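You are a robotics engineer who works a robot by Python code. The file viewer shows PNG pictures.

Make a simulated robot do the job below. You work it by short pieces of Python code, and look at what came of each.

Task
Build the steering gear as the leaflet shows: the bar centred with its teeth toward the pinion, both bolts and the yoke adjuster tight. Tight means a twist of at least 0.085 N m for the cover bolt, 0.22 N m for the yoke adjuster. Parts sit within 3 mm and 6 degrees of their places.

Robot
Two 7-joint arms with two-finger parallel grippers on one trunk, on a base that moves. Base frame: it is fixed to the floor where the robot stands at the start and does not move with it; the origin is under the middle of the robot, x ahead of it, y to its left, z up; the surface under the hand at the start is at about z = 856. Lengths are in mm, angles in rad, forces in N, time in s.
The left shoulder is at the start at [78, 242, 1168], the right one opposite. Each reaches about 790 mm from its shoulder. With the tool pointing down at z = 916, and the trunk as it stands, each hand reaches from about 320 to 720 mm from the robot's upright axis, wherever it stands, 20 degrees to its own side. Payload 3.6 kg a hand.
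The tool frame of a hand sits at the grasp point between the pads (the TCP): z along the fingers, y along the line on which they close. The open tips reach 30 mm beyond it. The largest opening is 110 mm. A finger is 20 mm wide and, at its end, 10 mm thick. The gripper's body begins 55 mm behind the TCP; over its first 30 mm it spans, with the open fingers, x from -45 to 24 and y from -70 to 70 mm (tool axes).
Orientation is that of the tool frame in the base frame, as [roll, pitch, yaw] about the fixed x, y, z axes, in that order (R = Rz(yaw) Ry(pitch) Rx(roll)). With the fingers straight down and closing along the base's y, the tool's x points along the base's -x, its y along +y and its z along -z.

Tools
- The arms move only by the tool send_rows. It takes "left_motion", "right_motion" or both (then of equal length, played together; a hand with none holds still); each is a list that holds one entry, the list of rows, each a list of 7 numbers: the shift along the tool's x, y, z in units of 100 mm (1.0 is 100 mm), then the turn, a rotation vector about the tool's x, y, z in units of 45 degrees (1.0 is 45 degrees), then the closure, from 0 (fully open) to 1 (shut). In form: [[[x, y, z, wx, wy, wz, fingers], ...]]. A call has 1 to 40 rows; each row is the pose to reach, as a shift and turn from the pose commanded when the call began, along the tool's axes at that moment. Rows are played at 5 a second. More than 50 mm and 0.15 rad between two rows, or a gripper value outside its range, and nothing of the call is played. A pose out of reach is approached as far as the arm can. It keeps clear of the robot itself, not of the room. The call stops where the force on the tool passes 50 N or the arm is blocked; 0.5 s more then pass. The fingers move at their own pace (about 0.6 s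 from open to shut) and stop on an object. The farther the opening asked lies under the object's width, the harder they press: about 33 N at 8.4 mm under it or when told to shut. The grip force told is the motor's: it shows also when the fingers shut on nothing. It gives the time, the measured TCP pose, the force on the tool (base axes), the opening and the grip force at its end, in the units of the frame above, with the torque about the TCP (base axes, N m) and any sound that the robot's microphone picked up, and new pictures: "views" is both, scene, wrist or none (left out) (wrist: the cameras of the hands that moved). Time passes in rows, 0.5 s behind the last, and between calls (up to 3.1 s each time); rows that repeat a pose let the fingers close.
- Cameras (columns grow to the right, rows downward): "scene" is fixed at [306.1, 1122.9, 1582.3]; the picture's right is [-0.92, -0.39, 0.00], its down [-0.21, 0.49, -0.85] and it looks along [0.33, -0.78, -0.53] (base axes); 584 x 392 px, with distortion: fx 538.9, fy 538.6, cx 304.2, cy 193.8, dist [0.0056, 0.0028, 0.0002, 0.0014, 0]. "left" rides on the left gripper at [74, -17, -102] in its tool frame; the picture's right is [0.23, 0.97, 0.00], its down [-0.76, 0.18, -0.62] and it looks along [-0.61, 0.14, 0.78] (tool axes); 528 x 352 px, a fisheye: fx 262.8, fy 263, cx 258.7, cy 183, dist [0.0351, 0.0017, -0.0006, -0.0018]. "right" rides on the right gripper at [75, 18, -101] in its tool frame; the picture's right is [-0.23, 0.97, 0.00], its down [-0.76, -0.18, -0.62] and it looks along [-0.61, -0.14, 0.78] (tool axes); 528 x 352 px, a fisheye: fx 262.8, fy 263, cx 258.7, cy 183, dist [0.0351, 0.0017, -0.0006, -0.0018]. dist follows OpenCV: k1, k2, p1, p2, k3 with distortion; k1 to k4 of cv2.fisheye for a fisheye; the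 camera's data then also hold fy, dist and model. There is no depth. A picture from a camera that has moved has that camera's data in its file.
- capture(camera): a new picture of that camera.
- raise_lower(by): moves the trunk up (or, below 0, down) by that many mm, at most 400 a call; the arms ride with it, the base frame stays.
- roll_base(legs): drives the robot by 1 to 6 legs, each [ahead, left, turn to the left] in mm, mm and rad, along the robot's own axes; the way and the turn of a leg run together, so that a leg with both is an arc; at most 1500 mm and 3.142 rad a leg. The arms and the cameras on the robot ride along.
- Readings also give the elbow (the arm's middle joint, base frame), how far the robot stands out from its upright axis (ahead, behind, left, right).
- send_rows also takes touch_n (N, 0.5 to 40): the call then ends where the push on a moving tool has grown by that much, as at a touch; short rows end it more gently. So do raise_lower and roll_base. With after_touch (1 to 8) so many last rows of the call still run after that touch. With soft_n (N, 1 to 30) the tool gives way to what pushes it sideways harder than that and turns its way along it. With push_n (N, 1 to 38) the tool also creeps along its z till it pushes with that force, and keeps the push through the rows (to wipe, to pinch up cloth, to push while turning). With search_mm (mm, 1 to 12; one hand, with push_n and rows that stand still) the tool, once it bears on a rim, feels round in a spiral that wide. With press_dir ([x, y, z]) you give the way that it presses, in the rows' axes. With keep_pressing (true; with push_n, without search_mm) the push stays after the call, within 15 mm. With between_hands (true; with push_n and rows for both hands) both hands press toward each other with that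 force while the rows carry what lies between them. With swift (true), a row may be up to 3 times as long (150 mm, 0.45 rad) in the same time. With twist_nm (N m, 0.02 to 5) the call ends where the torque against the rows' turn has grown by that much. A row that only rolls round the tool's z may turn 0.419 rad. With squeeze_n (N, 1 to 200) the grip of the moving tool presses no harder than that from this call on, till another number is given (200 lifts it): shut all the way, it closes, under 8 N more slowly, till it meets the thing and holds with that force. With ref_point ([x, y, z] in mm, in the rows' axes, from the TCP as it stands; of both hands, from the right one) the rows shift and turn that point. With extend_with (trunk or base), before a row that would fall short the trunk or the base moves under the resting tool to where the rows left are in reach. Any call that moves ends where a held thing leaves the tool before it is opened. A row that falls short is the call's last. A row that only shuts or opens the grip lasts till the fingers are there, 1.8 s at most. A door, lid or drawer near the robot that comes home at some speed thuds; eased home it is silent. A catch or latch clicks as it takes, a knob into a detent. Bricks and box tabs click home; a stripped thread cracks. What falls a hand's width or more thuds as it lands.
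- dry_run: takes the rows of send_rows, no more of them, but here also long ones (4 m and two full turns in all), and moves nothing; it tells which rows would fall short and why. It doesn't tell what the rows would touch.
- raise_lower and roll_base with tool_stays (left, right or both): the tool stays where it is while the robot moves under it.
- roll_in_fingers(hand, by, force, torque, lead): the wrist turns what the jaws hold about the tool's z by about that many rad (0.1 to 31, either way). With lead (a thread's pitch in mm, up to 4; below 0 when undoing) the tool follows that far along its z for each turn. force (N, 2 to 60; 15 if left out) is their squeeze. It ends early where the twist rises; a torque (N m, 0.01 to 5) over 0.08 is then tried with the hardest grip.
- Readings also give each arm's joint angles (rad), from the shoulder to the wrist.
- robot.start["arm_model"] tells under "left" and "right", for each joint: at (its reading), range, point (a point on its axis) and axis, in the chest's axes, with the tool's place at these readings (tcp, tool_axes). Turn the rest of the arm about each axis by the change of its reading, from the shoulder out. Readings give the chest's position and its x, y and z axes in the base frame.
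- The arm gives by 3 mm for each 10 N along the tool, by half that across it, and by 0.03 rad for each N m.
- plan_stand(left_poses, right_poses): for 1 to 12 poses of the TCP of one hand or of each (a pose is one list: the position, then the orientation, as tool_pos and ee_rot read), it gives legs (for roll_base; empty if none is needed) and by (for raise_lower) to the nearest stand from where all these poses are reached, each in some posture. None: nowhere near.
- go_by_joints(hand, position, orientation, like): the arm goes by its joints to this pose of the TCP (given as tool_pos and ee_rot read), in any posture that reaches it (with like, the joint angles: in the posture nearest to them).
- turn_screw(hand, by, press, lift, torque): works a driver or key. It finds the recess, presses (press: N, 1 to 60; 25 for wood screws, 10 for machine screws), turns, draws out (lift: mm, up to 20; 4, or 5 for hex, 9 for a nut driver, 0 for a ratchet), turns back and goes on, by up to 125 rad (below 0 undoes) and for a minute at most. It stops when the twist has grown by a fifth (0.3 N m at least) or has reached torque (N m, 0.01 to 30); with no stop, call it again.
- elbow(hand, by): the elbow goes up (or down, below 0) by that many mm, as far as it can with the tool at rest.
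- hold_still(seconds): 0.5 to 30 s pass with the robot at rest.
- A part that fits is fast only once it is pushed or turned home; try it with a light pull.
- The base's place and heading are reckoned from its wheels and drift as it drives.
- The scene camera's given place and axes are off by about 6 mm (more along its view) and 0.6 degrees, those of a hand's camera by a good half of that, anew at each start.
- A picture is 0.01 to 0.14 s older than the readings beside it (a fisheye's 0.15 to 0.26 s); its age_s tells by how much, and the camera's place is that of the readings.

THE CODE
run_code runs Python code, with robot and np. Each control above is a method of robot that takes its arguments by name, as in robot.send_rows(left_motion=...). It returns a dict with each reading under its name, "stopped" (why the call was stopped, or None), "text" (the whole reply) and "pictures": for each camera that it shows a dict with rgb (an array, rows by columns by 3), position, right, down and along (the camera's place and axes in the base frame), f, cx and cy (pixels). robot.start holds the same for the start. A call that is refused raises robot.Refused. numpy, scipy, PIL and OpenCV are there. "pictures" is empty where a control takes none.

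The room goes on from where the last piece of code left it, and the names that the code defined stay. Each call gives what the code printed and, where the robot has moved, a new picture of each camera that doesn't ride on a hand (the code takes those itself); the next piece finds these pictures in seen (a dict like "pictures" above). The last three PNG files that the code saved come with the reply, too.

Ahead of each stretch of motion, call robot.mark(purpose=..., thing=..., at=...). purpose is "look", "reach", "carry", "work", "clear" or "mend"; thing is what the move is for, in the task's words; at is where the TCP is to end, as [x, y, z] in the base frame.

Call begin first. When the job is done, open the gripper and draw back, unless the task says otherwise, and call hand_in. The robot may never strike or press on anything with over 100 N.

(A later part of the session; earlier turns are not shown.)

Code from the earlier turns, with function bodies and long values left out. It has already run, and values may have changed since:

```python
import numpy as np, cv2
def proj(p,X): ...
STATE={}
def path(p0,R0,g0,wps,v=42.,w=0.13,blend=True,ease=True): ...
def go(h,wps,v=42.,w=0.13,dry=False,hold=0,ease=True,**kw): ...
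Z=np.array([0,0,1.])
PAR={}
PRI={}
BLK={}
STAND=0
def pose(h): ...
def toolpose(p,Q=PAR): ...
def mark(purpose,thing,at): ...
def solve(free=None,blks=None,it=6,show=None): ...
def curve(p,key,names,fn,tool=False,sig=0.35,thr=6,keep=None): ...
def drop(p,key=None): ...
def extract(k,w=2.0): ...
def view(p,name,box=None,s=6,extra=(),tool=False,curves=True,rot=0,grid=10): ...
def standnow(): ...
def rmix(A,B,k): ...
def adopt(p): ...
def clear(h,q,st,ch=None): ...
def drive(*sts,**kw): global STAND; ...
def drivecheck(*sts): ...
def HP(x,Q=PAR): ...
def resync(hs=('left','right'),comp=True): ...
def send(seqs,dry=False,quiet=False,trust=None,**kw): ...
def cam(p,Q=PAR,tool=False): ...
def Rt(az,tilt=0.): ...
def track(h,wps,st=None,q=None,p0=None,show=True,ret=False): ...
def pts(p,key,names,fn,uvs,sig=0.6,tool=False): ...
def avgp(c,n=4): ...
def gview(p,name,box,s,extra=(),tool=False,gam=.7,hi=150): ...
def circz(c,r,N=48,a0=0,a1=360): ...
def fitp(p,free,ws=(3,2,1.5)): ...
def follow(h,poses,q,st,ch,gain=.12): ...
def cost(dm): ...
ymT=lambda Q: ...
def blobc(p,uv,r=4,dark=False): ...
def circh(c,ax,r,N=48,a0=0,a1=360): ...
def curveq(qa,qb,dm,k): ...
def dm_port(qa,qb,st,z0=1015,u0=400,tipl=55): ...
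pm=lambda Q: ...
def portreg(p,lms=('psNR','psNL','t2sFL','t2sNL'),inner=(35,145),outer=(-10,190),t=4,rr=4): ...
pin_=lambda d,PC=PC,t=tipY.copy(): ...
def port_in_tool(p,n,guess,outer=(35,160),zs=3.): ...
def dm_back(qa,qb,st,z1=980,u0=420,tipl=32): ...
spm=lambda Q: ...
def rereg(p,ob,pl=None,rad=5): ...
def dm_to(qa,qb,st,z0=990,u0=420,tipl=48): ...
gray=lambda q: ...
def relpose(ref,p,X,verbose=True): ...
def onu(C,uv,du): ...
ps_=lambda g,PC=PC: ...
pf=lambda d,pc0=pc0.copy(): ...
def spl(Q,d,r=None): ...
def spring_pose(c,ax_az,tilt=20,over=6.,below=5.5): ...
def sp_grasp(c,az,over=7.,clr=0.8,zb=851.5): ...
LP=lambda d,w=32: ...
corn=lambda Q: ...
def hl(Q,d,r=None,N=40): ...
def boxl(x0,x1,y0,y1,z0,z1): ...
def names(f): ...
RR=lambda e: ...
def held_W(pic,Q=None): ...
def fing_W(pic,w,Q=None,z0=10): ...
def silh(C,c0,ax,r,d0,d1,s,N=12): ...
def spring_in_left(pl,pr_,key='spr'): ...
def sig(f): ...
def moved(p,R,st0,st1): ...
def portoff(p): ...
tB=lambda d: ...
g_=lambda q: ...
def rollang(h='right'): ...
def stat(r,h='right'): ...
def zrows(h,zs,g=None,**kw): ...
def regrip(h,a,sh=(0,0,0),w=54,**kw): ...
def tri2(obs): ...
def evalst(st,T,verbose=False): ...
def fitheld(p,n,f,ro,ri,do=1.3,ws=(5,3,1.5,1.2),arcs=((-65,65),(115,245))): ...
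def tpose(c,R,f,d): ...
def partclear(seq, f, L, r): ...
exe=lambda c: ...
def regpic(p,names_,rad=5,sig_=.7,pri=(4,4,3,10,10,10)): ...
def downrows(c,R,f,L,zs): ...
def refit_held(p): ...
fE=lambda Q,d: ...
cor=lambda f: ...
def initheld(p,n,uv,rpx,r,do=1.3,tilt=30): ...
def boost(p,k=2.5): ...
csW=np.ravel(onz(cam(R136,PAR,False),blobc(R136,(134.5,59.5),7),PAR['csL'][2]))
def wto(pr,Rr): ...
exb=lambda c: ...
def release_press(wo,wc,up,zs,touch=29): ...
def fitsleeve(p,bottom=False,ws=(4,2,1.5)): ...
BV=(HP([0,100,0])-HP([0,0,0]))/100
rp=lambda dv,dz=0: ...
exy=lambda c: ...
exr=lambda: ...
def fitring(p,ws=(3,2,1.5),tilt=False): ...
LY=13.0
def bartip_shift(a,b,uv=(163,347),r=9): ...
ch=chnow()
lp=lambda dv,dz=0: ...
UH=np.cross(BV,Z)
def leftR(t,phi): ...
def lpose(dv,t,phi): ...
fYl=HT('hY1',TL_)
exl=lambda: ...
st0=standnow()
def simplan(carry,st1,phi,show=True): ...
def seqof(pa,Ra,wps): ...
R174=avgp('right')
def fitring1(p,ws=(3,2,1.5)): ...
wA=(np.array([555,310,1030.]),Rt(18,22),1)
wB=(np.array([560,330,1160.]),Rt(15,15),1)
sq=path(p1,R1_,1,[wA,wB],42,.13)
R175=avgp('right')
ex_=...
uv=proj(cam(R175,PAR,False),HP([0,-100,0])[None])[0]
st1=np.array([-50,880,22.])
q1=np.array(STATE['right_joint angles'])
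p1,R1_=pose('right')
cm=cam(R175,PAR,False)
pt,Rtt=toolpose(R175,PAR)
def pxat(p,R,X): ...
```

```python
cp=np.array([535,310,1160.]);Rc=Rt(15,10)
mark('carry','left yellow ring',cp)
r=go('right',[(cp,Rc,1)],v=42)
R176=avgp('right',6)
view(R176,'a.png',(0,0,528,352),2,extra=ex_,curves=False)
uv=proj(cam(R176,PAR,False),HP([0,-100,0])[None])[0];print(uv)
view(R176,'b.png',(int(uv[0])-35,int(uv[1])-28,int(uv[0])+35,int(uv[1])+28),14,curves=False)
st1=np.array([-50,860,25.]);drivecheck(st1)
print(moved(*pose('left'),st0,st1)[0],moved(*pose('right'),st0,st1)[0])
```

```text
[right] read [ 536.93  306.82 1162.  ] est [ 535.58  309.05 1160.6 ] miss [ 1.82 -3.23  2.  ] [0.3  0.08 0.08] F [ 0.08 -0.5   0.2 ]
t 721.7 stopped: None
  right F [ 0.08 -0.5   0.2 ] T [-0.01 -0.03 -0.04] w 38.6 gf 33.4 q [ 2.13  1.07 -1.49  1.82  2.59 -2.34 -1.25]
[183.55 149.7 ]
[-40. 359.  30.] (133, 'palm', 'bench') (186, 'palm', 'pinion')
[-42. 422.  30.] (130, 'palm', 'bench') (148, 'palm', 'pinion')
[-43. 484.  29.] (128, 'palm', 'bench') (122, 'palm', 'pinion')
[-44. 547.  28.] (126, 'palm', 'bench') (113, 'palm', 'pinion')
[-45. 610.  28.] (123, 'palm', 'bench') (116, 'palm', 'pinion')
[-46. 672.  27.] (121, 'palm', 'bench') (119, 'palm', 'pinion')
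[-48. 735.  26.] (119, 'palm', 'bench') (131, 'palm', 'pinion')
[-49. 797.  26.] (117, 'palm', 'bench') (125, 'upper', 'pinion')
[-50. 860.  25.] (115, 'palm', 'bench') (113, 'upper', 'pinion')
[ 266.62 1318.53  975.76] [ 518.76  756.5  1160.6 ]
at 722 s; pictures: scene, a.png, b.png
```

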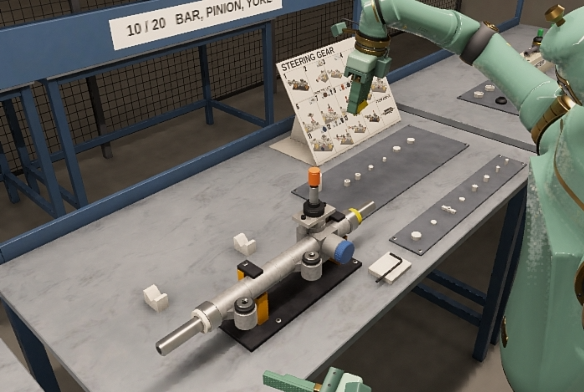

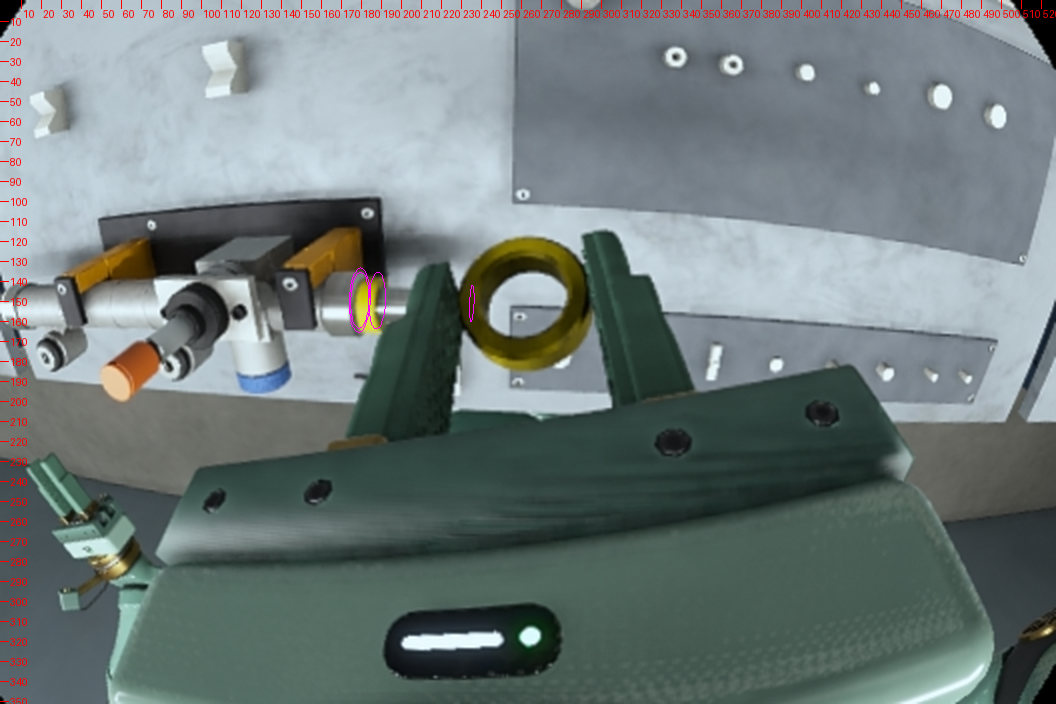

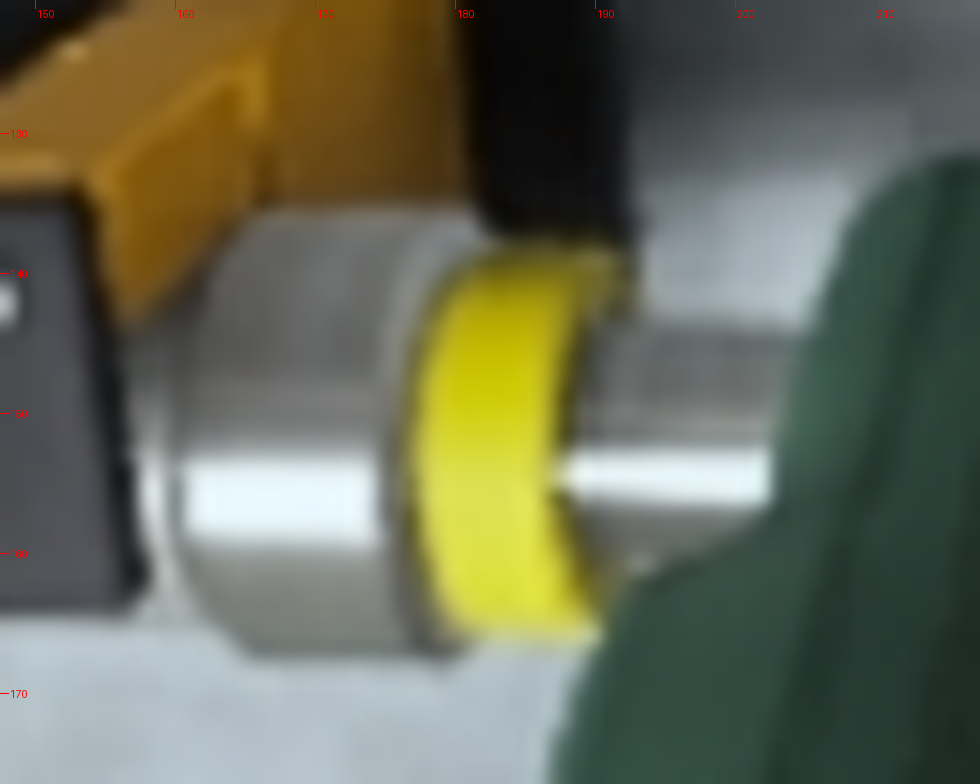

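```python
mark('carry','left yellow ring',moved(*pose('right'),st0,st1)[0])
r=drive(st1)
R177=avgp('right',6)
exL=lambda:[circh(HP([0,294.4,0]),BV,23),circh(HP([0,302.4,0]),BV,21),circh(HP([0,375.2,0]),BV,10.5),circh(HP([0,373.2,0]),BV,12.5)]
view(R177,'a.png',(0,0,528,352),2,extra=exL()+[circz(PAR[n_][:3],4) if True else None for n_ in ('csW','psNL','psFL','psNR','psFR')],curves=False)
print(pose('right')[0],standnow())
```

```text
t 724.9 stopped: None
  left F [-0.18 -0.93 -0.1 ] T [-0.01  0.03  0.02] w 31.4 gf 0.0 q [ 0.59  1.29 -1.12  2.3   1.96  1.06  1.65]
  right F [-0.44  0.05 -0.4 ] T [ 0.01  0.   -0.01] w 38.6 gf 33.1 q [ 2.13  1.07 -1.49  1.82  2.58 -2.34 -1.25]
stand [-49.3  852.63  25.36]
Traceback (most recent call last):
  File "code426", line 5, in <module>
    view(R177,'a.png',(0,0,528,352),2,extra=exL()+[circz(PAR[n_][:3],4) if True else None for n_ in ('csW','psNL','psFL','psNR','psFR')],curves=False)
                                                         ~~~^^^^
KeyError: 'csW'
at 725 s; pictures: scene
```

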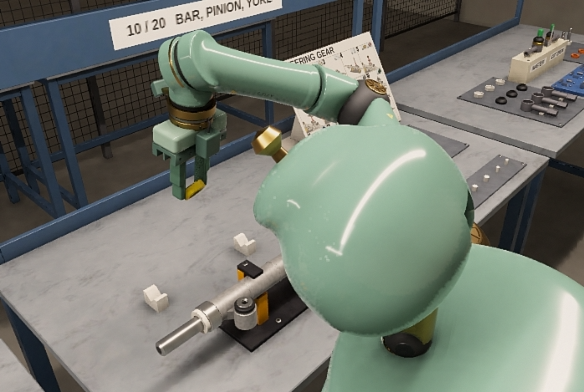

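```python
print(csW,[k for k in PAR if not (k[0]=='e' and k[1:].isdigit())])
LMs=[np.array(csW)[:3]]+[PAR[n_][:3] for n_ in ('psNL','psFL','psNR','psFR')]
view(R177,'a.png',(0,0,528,352),2,extra=exL()+[circz(x_,4) for x_ in LMs],curves=False)
print(proj(cam(R177,PAR,False),np.array(LMs)).round(1))
print(pose('right')[0],standnow(),STAND)
```

```text
[473.49 699.62 974.8 ] ['mscene', 'mleft', 'mright', 'd0', 'tip', 'bush', 'b1', 'b2', 'orange', 'yoke', 'dust', 'seal', 'cvF', 'cvN', 'cvC', 'pegA', 'pegB', 'pegC', 'bear', 'bolt1', 'bolt2', 'blue', 'yel1', 'gold', 't2b', 't2c', 'spring', 'holeR', 'holeL', 'tower', 'psNR', 'pcNR', 't2sFL', 't2cFL', 't2a', 'keyL', 'keyS', 'kbFR', 'kbNR', 'kbNL', 'kbFL', 'port', 't2sNL', 't1sNL', 't1cNL', 'psFR', 'csR', 'endR', 'eye1', 'eye2', 'yel2', 't1sNR', 't1sFR', 'rbush', 'rb1', 'rb2', 'rblue', 'ryel1', 'ryel2', 'rpegA', 'rpegB', 'rt2a', 'rgold', 'rorange', 'ryoke', 'rtower', 'reye1', 'reye2', 'rbear', 'rseal', 'd1', 'zt', 'bushB', 'rbushB', 'hb', 'bushD', 'd2', 'csL', 'H', 'Hd', 'endL', 'rendL', 'rendR', 'rport', 'collar', 'bD', 'bp25', 'bp26', 'bp27', 'bp28', 'rtube', 'hb2', 'tthR', 'tthL', 'barR', 'bar', 'rbar', 'psFL', 'rt2b', 'hr6', 'hr7', 'hr8', 'hr10', 'hr11', 'bpL22', 'tipb', 'bpL23', 'tip23', 'endD', 'bp25b', 'psNL', 'pcNL', 'tip25', 'seat', 'rhole', 'bp27b', 'tip27', 'pinP', 'pinD', 'd3', 'hp', 'pinE', 'pinS', 'bearT', 'rbearT', 'hB', 'bearS', 'hG', 'rG', 'cov', 'covD', 'sealT', 'rsealT', 'hC', 'rpt', 'pt110', 'pt119', 'covS', 'boltD', 'hb1', 'covS2', 'covT', 'hb2_', 'bR', 'hS', 'rS', 'pock', 'sealH', 'sealS', 'key', 'keyD', 'kL', 'kR', 'dustT', 'dustD', 'hD', 'orT', 'orD', 'hO', 'spT', 'spD', 'yoT', 'yoD', 'hY', 'd4', 'portC', 'portD', 'pt1', 'pt2', 'pt3', 'd5', 'spT2', 't1sFL', 'hold2', 'pegD', 'hSp', 'd6', 'pt4', 'spL', 'spLL',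 'hL', 'd7', 'blT', 'blR', 'd8', 'd9', 'bu1', 'buD', 'hU', 'ey1', 'eyD', 'bbR', 'hU2', 'bs1', 'bu2', 'ey2', 'sv1', 'sv2', 'hV', 'bT', 'svD', 'bTb', 'hY2', 'yl2', 'yD', 'yl1', 'hY1', 'd10']
[[308.4 135.4]
 [312.1 144.6]
 [312.6  98.2]
 [430.7 144.1]
 [437.4 102.2]]
[ 521.5   748.15 1160.94] [-49.3  852.63  25.36] 10
at 725 s; pictures: a.png
```

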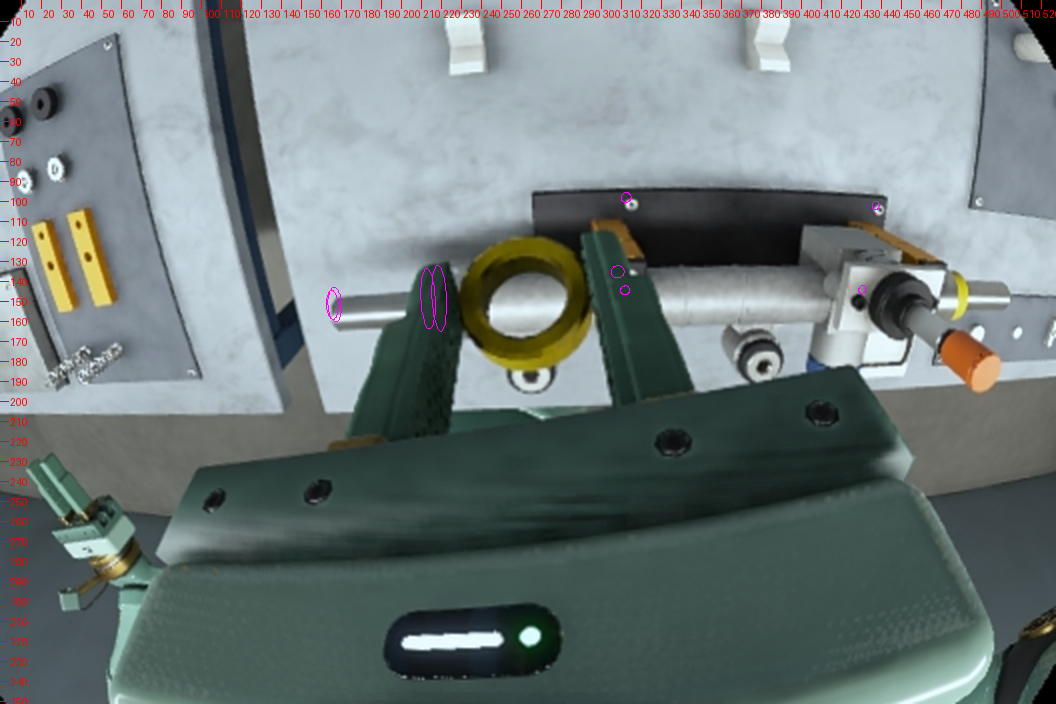

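```python
print(PAR['d10'],PRI['d10'],PAR['ey1'],PAR['ey2'])
uvs=[blobc(R177,(315.8,101.3),4),blobc(R177,(439.3,104.3),4),np.array([382.3,183.6]),np.array([265.3,187.6]),np.array([168.8,156.3])]
Xs=np.array([PAR['psFL'][:3],PAR['psFR'][:3],[409,597.9,972],[405.8,760.9,972],HP([0,375.2,0])])
print(uvs)
pts(R177,'reg',[],lambda Q:Xs,uvs,.7);solve(['d10','e%d'%R177['id']])
print(PAR['d10'],PAR['e%d'%R177['id']],(np.array(uvs)-proj(cam(R177,PAR,False),Xs)).round(1).tolist())
view(R177,'a.png',(140,80,460,220),4,extra=exL()+[circz(x_,4) for x_ in Xs]+[circz(np.array(csW),4)],curves=False)
print(standnow(),pose('right')[0],toolpose(R177,PAR)[0])
```

```text
[ 8.65 10.32  0.91  1.91  0.09 32.31] (array([ 8.65, 10.32,  0.91,  1.91,  0.09, 32.31]), array([15. , 15. ,  0.5,  0.7,  0.7, 25. ])) [409.03 597.89 961.34] [405.83 760.89 961.3 ]
[array([315.22, 101.61]), array([439.95, 104.86]), array([382.3, 183.6]), array([265.3, 187.6]), array([168.8, 156.3])]
[12.3  15.12  0.55  1.65  0.06 27.15] [ 0.01  0.01 -0.36  0.41 -0.38 -0.01] [[-0.5, -0.2], [0.5, -0.1], [0.9, 0.8], [0.2, -0.2], [-0.9, 0.1]]
[-42.82 860.07  25.06] [ 527.4   752.95 1160.47] [ 527.4   752.96 1160.11]
at 725 s; pictures: a.png
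```

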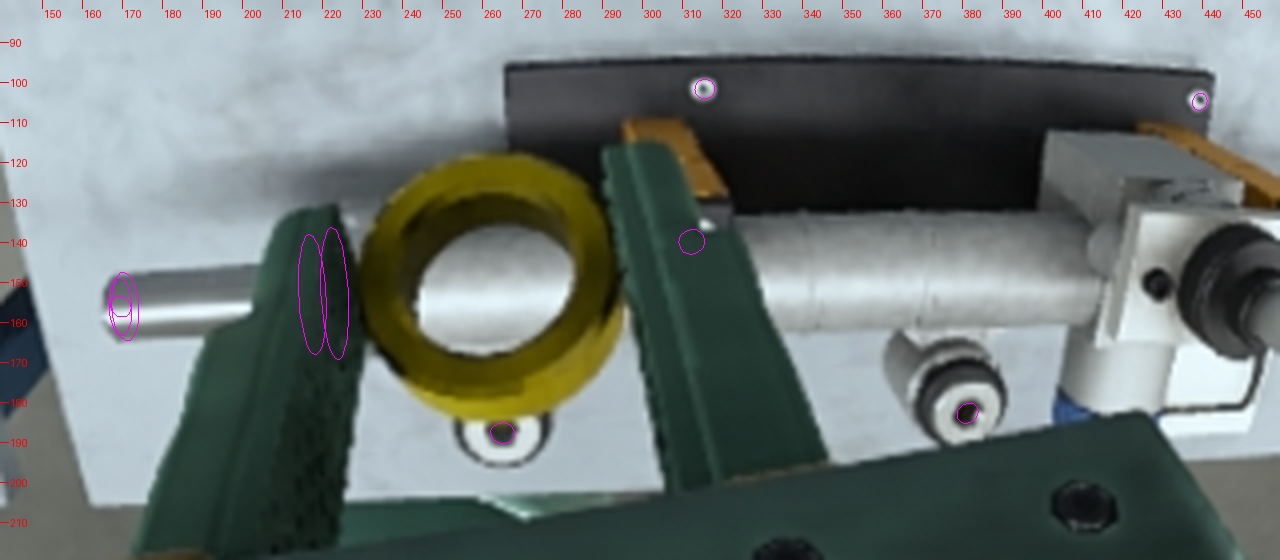

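```python
resync('right') if False else None
p1,R1_=pose('right');stn=standnow();q1=np.array(STATE['right_joint angles'])
for phi in (15,25,35,45):
    Rl=leftR(57,phi);ph=tpose(HP([0,375.2+22,0]),Rl,fYl,LY);pe=tpose(HP([0,302.4,0]),Rl,fYl,LY)
    m2,e2,j2,qs2=follow('right',seqof(p1,R1_,[(ph+[0,12,55],Rl),(ph,Rl),(pe,Rl)]),q1,stn,ch)
    print(phi,ph.round(),round(m2,2),round(e2,3),qs2[-1][0].round(2),qs2[-1][1].round(),clear('right',qs2[-1][0],stn,ch)[:3])
Rl=leftR(57,25);ph=tpose(HP([0,375.2+22,0]),Rl,fYl,LY)
wps=[(ph+[5,10,60],rmix(R1_,Rl,.9),1),(ph,Rl,1)]
sq=path(p1,R1_,1,wps,42,.13);print(len(sq),partclear(sq,fYl,13,20))
send({'right':sq},dry=True)
_=track('right',wps)
```

```text
15 [442. 949. 963.] 0.22 0.0 [ 1.97  0.46 -2.02  1.91  2.4  -2.27 -2.01] [ 437.  691. 1224.] [(37, 'palm', 'bar'), (54, 'wrist', 'bar')]
25 [439. 949. 962.] 0.27 0.0 [ 2.    0.41 -2.08  1.99  2.31 -2.27 -1.83] [ 434.  704. 1232.] [(37, 'palm', 'bar'), (54, 'wrist', 'bar')]
35 [436. 949. 961.] 0.28 0.0 [ 2.03  0.34 -2.16  2.05  2.25 -2.28 -1.64] [ 430.  724. 1240.] [(37, 'palm', 'bar'), (54, 'wrist', 'bar')]
45 [433. 949. 959.] 0.29 0.0 [ 2.05  0.25 -2.24  2.08  2.22 -2.31 -1.43] [ 423.  750. 1247.] [(37, 'palm', 'bar'), (54, 'wrist', 'bar')]
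14 [(144, 6), (137, 3), (123, 3), (110, 3), (96, 3), (85, 3), (77, 3), (67, 2), (56, 2), (44, 2), (38, 2), (22, 2), (0, 2), (-5, 2)]
every row is in reach
[ 444.  959. 1022.] margin (0.29, 5, 0.0) q [ 2.11  0.13 -2.02  1.6   2.54 -2.24 -1.9 ] elbow [ 402.  784. 1271.] (116, 'upper', 'pinion')
[439. 949. 962.] margin (0.37, 5, 0.0) q [ 1.95  0.13 -2.03  1.63  2.4  -2.28 -1.9 ] elbow [ 413.  790. 1223.] (77, 'palm', 'bar')
at 725 s; pictures: scene
```

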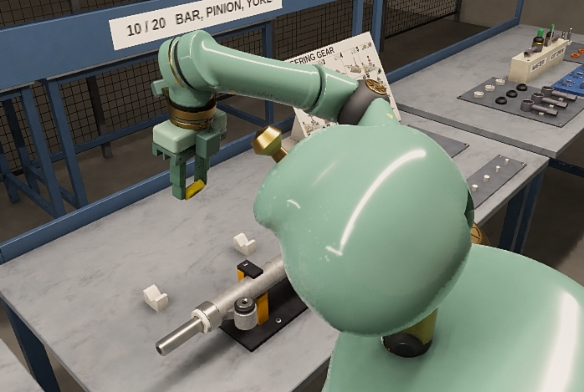

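```python
Rl=leftR(57,30);ph=tpose(HP([0,375.2+22,0]),Rl,fYl,LY)
wps=[(ph+[5,10,60],rmix(R1_,Rl,.9),1),(ph,Rl,1)]
mark('carry','left yellow ring',ph)
r=go('right',wps,v=40)
R178=avgp('right',6)
view(R178,'a.png',(130,0,430,230),4,extra=exL()+[circh(HP([0,375.2,0]),BV,6.5)],curves=False)
view(R178,'b.png',(210,90,320,200),9,extra=exl(),tool=True,curves=False)
```

```text
[right] read [437.73 948.57 961.5 ] est [437.34 948.86 961.59] miss [ 0.55 -0.43 -0.13] [-0.13 -0.17  0.04] F [ 0.05 -0.41 -0.1 ]
t 728.5 stopped: None
  right F [ 0.05 -0.41 -0.1 ] T [-0.01  0.01  0.  ] w 38.6 gf 33.1 q [ 1.88  0.13 -1.98  1.65  2.4  -2.44 -1.72]
at 729 s; pictures: scene, a.png, b.png
```

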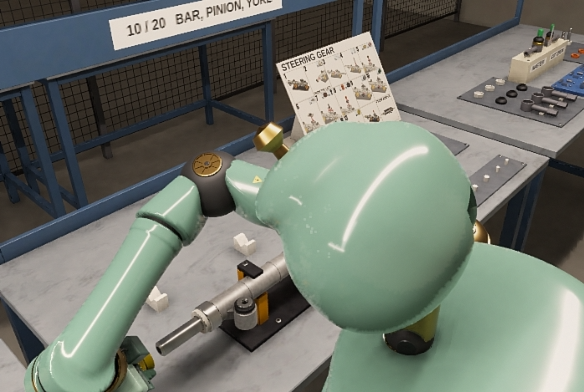

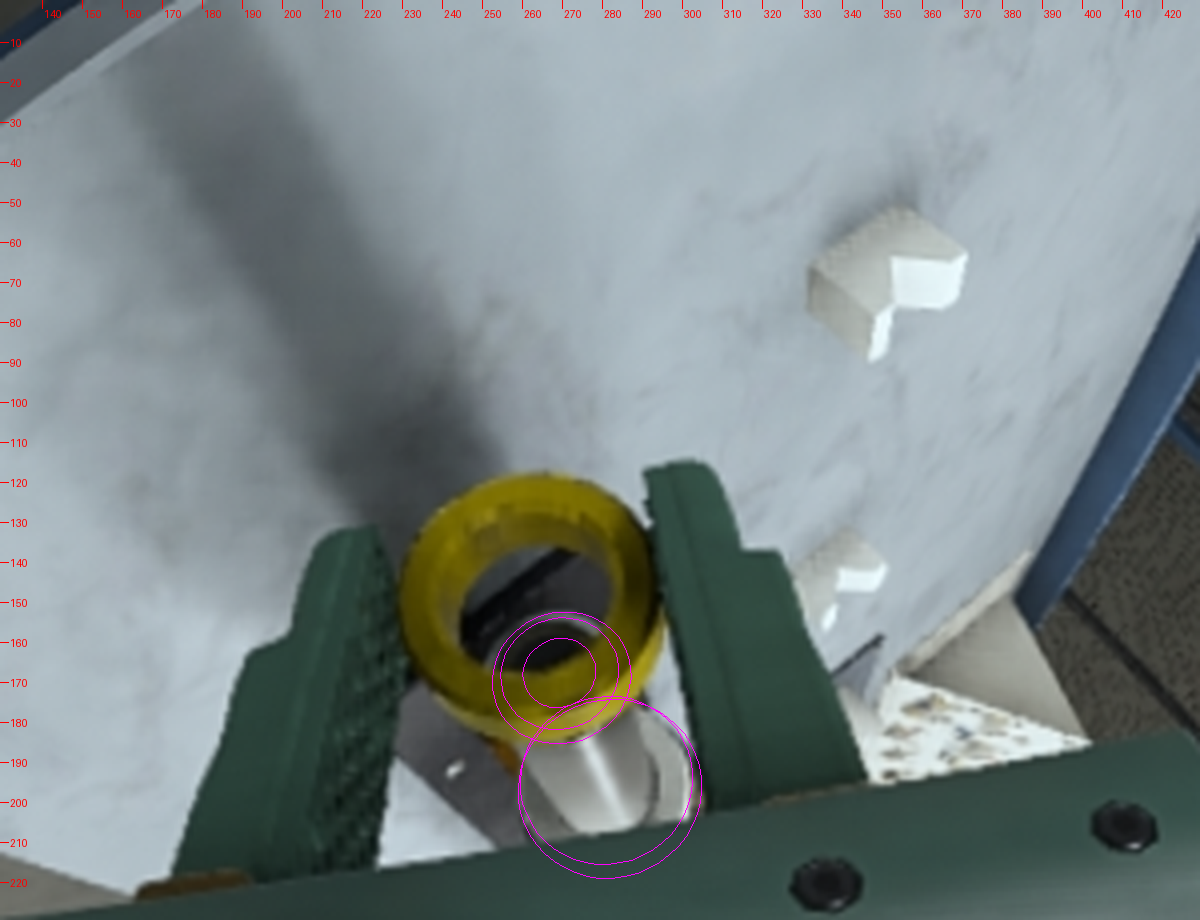

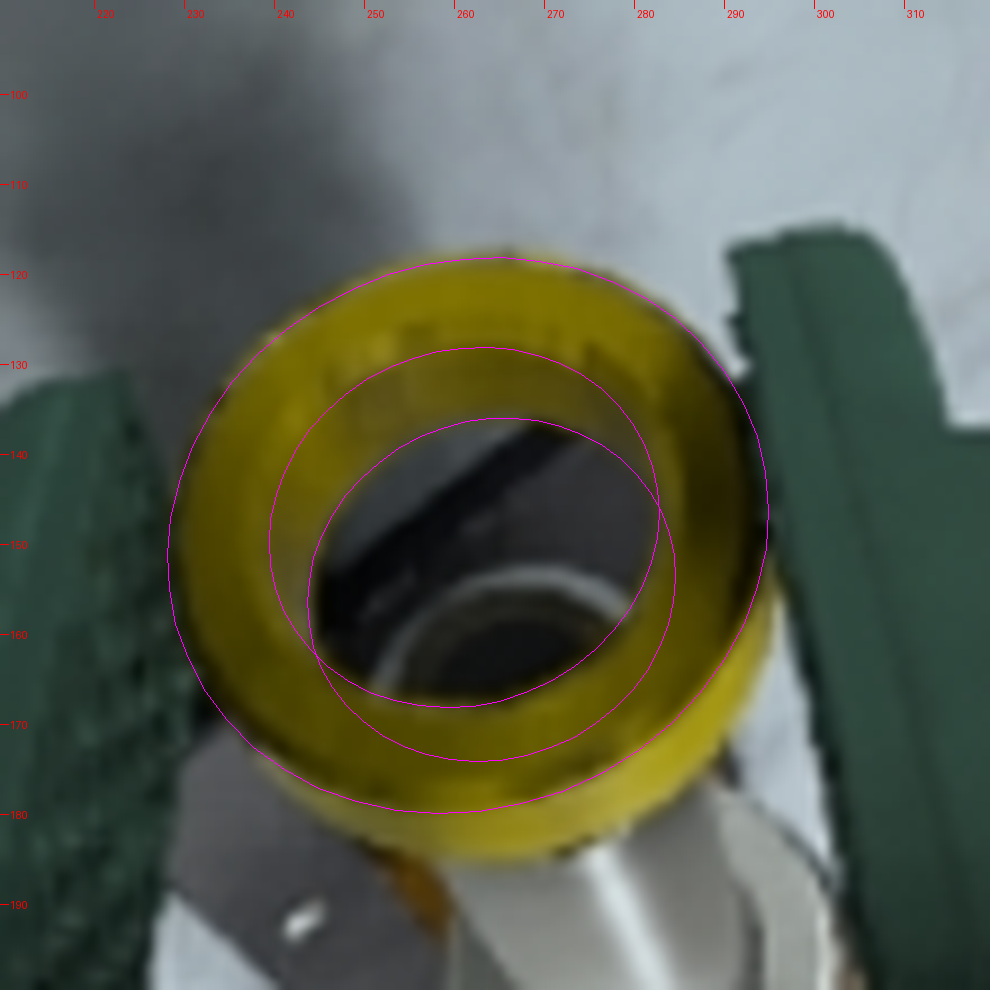

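```python
p=R178;e_='e%d'%p['id']
def arcs(c,r,sel,N=200):
    X=circh(c,BV,r,N);uv=proj(cam(p,PAR,False),X);k=sel(uv);return X[k]
ringin=lambda uv:((uv[:,0]-262.5)/17.5)**2+((uv[:,1]-151.5)/14.5)**2<1
PAR[e_][:]=0
A1=arcs(HP([0,373.2,0]),12.5,lambda uv:ringin(uv+[-2,.5]))[::3]
A2=arcs(HP([0,375.2,0]),10.5,lambda uv:ringin(uv+[-2,.5]))[::3]
A3=arcs(HP([0,302.4,0]),21,lambda uv:(uv[:,0]>291)&(uv[:,1]<198))[::2]
A4=arcs(HP([0,302.4,0]),12.5,lambda uv:((uv[:,0]>290)&(uv[:,1]>186)&(uv[:,1]<202))|((uv[:,0]<274)&(uv[:,1]>200)&(uv[:,1]<207)))[::2]
def order(X,c):
    d=X-c;e1=np.cross([0,0,1.],BV);a=np.unwrap(np.sort(np.arctan2(d[:,2],d@e1)));an=np.arctan2(d[:,2],d@e1);s=np.sort(an);g=np.diff(np.r_[s,s[0]+2*np.pi]);a0=s[(g.argmax()+1)%len(s)];return X[np.argsort((an-a0)%(2*np.pi))]
A1=order(A1,HP([0,373.2,0]));A2=order(A2,HP([0,375.2,0]));A3=order(A3,HP([0,302.4,0]))
PRI[e_][1][:]=[3,3,3,6,6,6]
pts(p,'ini',[],lambda Q:[HP([0,375.2,0])],[[267.2,168.2]],.3);solve([e_]);drop(p,'ini') if False else BLK.pop((p['id'],'ini'),None)
curve(p,'a1',[],lambda Q,C:A1);curve(p,'a2',[],lambda Q,C:A2);curve(p,'a3',[],lambda Q,C:A3)
fitp(p,[e_],ws=(1.2,1,1))
view(p,'a.png',(235,135,315,215),12,extra=[circh(HP([0,302.4,0]),BV,12.5),circh(HP([0,294.4,0]),BV,23)],curves=True)
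tp,tR=toolpose(p,PAR);print(tp,pose('right')[0]);c_=tp+tR@fYl(PAR,LY);print('ring lead in housing axes',(c_-HP([0,0,0]))@np.c_[UH,BV,Z],np.degrees((tR@(fYl(PAR,1)-fYl(PAR,0)))@np.c_[UH,Z]))
```

```text
{'e797': array([ 1.86, -2.11, -0.16, -0.12, -0.11, -6.1 ])}
[439.2  946.75 961.42] [437.34 948.86 961.59]
ring lead in housing axes [  1.87 394.86  -0.14] [-0.33  0.09]
at 729 s; pictures: a.png
```

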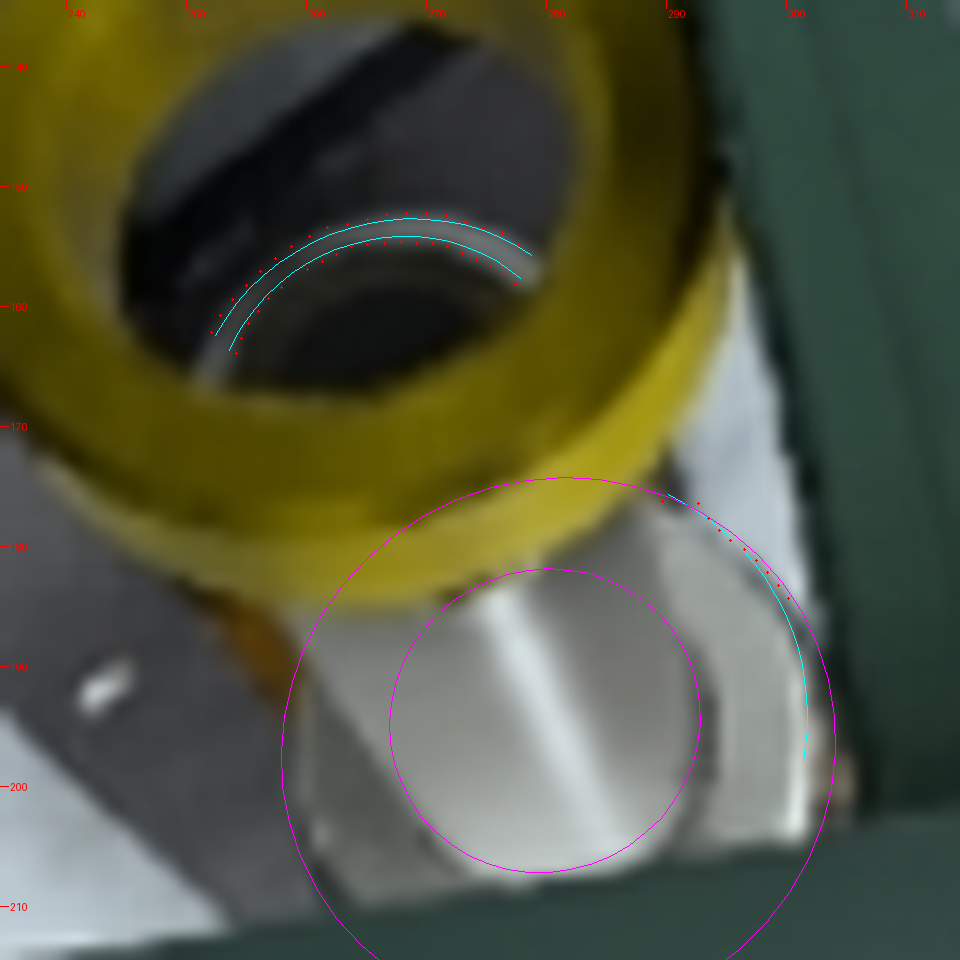

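```python
adopt(R178)
pt_=tpose(HP([0,375.2+5,0]),Rl,fYl,LY)
mark('carry','left yellow ring',pt_)
r=go('right',[(pt_,Rl,1)],v=12)
R179=avgp('right',6);S58=avgp('scene')
view(R179,'a.png',(225,110,315,215),10,extra=exL()+[circh(HP([0,302.4,0]),BV,12.5)],curves=False)
view(S58,'b.png',(110,310,230,392),9,extra=exL(),curves=False)
```

```text
[right] read [434.4  935.33 961.77] est [437.09 932.32 961.64] miss [-2.9   3.42  0.14] [-0.13 -0.17  0.04] F [ 0.56  0.21 -0.6 ]
t 729.4 stopped: None
  right F [ 0.56  0.21 -0.6 ] T [ 0.   -0.04  0.01] w 38.6 gf 33.3 q [ 1.9   0.16 -2.    1.72  2.39 -2.42 -1.7 ]
at 729 s; pictures: scene, a.png, b.png
```

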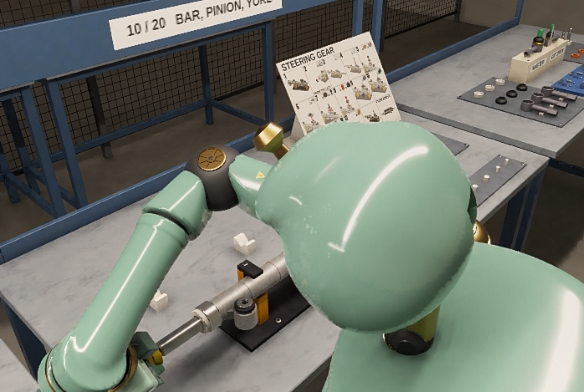

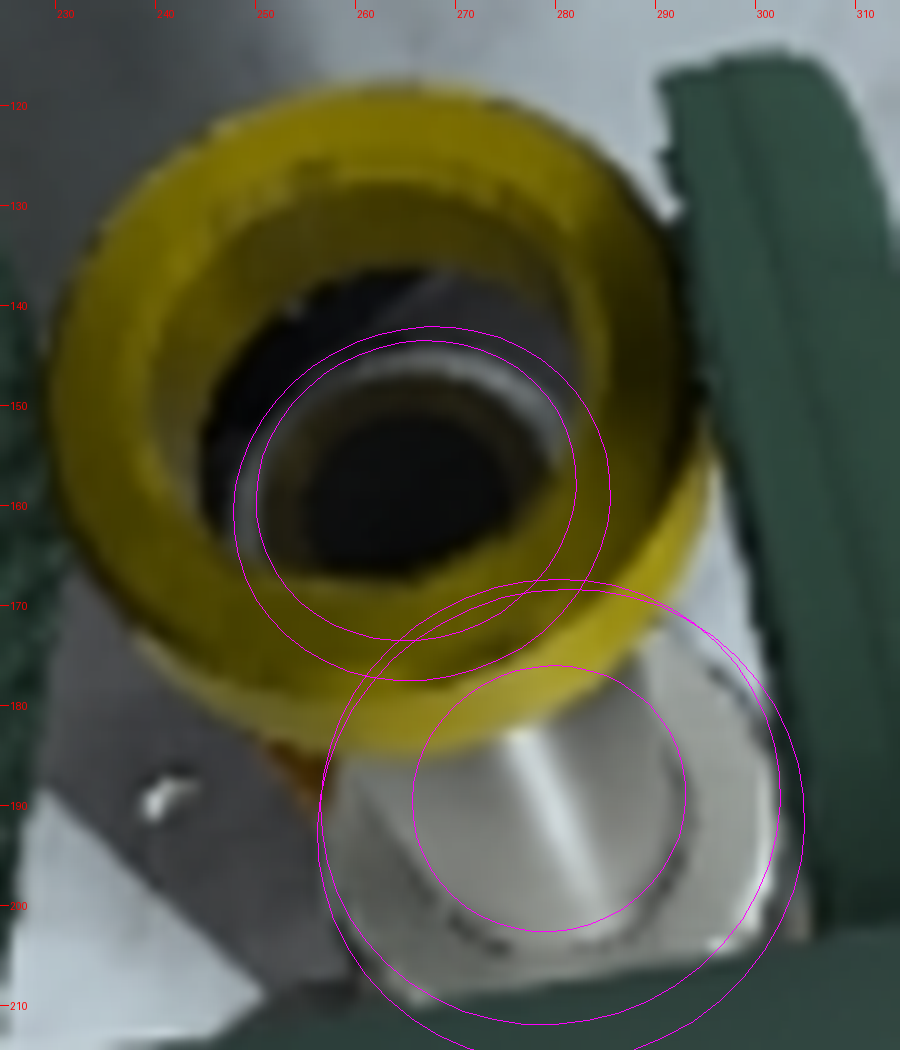

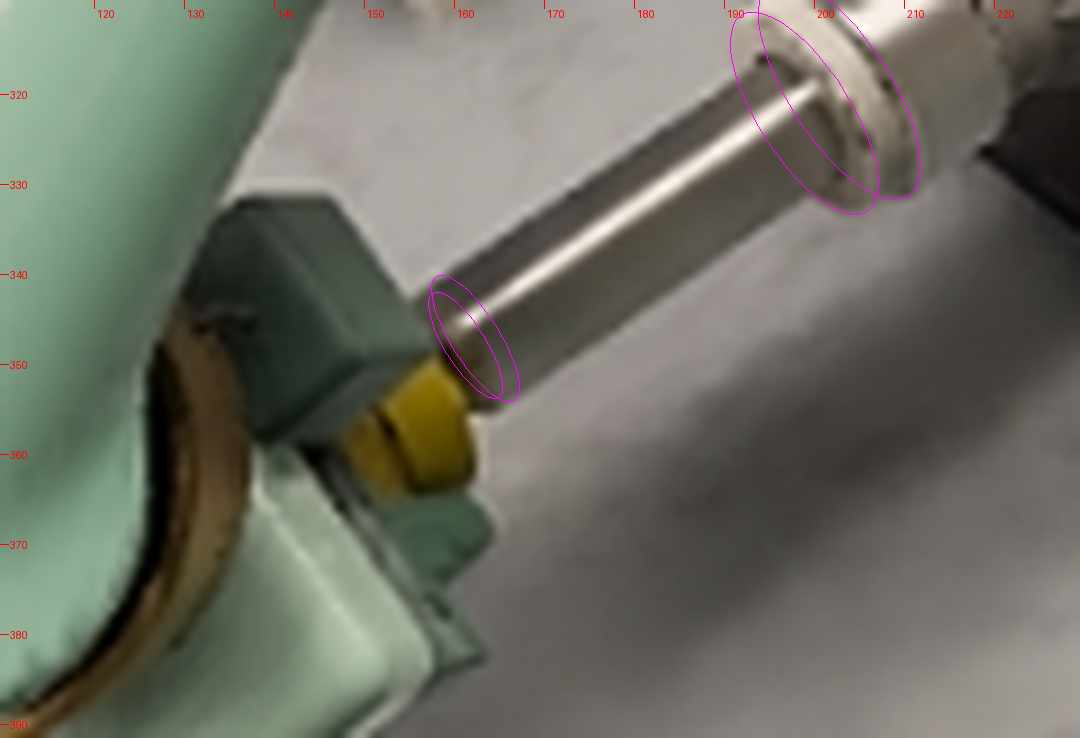

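```python
p=R179;e_='e%d'%p['id'];PRI[e_][1][:]=[3,3,3,5,5,5]
pts(p,'ini',[],lambda Q:[HP([0,375.2,0])],[[265.4,160.5]],.3);solve([e_]);BLK.pop((p['id'],'ini'),None)
ringin=lambda uv:((uv[:,0]-262.5)/17.5)**2+((uv[:,1]-151.5)/14.5)**2<1
B1=order(arcs(HP([0,373.2,0]),12.5,ringin)[::3],HP([0,373.2,0]))
B2=order(arcs(HP([0,375.2,0]),10.2,ringin)[::3],HP([0,375.2,0]))
B3=order(arcs(HP([0,302.4,0]),21,lambda uv:(uv[:,0]>292)&(uv[:,1]<200))[::2],HP([0,302.4,0]))
curve(p,'a1',[],lambda Q,C:B1);curve(p,'a2',[],lambda Q,C:B2);curve(p,'a3',[],lambda Q,C:B3)
fitp(p,[e_],ws=(1.2,1,1))
gview(p,'b.png',(235,130,315,215),12,extra=[B1,B2,B3,circh(HP([0,302.4,0]),BV,12.5),circh(HP([0,302.4,0]),BV,14),circh(HP([0,375.2,0]),BV,6.8)],gam=.6,hi=200)
tp,tR=toolpose(p,PAR);print(tp,pose('right')[0]);c_=tp+tR@fYl(PAR,LY);print('ring lead in housing axes',(c_-HP([0,0,0]))@np.c_[UH,BV,Z],np.degrees((tR@(fYl(PAR,1)-fYl(PAR,0)))@np.c_[UH,Z]))
```

```text
{'e803': array([ 1.34,  1.41, -0.48,  0.7 , -0.01, -4.55])}
[438.44 933.73 961.17] [437.09 932.32 961.64]
ring lead in housing axes [  0.95 381.89  -0.46] [-0.25 -0.01]
at 729 s; pictures: b.png
```

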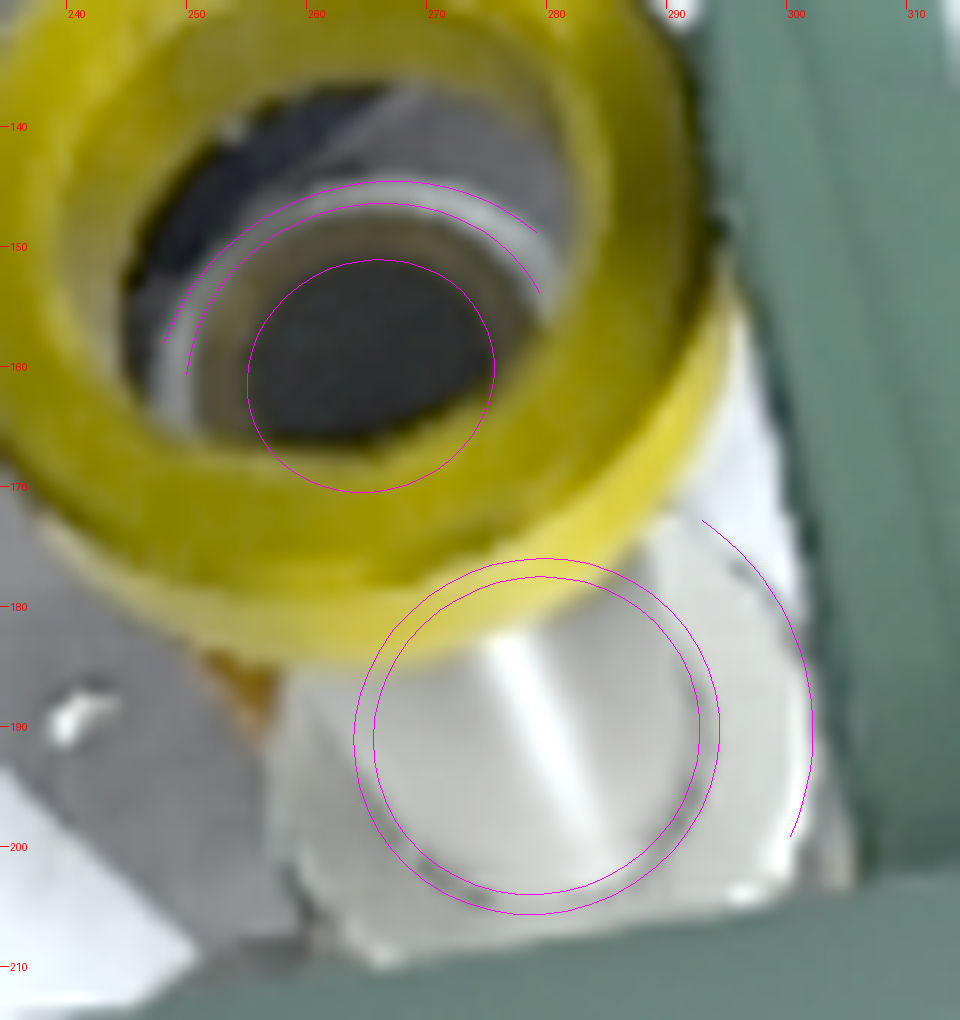

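```python
adopt(R179)
pa=tpose(HP([0,377.5,0]),Rl,fYl,LY);pb=tpose(HP([0,352,0]),Rl,fYl,LY)
mark('carry','left yellow ring',tpose(HP([0,302.4,0]),Rl,fYl,LY))
r=go('right',[(pa,Rl,1),(pb,Rl,1)],v=4,touch_n=5,ease=False)
R180=avgp('right',4)
view(R180,'a.png',(215,90,325,215),8,extra=exL()+[circh(HP([0,302.4,0]),BV,12.5)],curves=False)
pp,RRr=pose('right');print((pp+RRr@fYl(PAR,LY)-HP([0,0,0]))@np.c_[UH,BV,Z])
```

```text
[right] read [434.83 923.18 962.45] est [437.51 923.22 961.63] miss [-2.4  19.47  0.79] [-0.02  0.16  0.54] F [-0.13  0.06 -0.9 ]
t 730.9 stopped: stopped in row 5 (right hand): the force on the tool changed by as much as was asked; the commanded pose now lies on the row's line, as far along as the tool got
  right F [-0.13  0.06 -0.9 ] T [-0.01 -0.03  0.01] w 38.1 gf 32.0 q [ 1.9   0.2  -2.    1.77  2.38 -2.41 -1.7 ]
[  0.   371.43   0.  ]
at 731 s; pictures: scene, a.png
```

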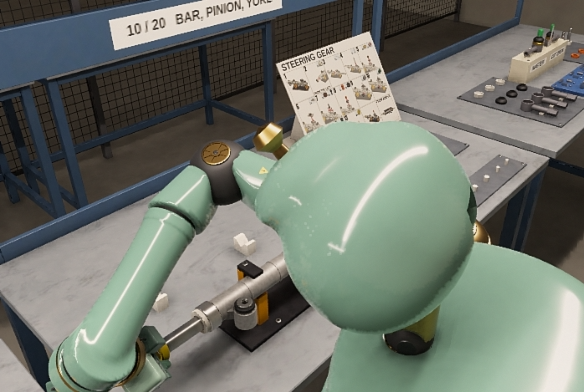

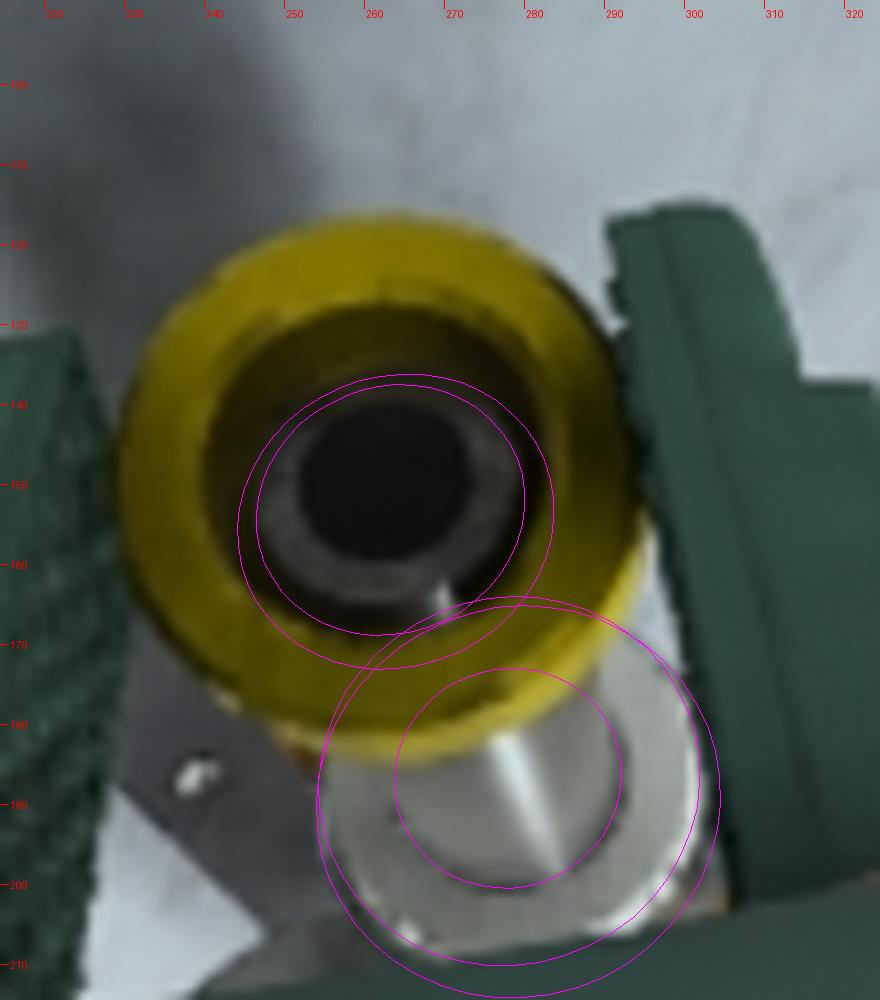

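```python
R181=avgp('right',10);S59=avgp('scene',6)
p=R181;hY1_old=PAR['hY1'].copy()
gview(p,'a.png',(222,108,312,214),10,extra=exl(),tool=True,gam=.6,hi=170)
gview(p,'b.png',(222,108,312,214),10,gam=.55,hi=130)
view(S59,'c.png',(130,310,230,392),10,curves=False)
```

```text
at 731 s; pictures: a.png, b.png, c.png
```

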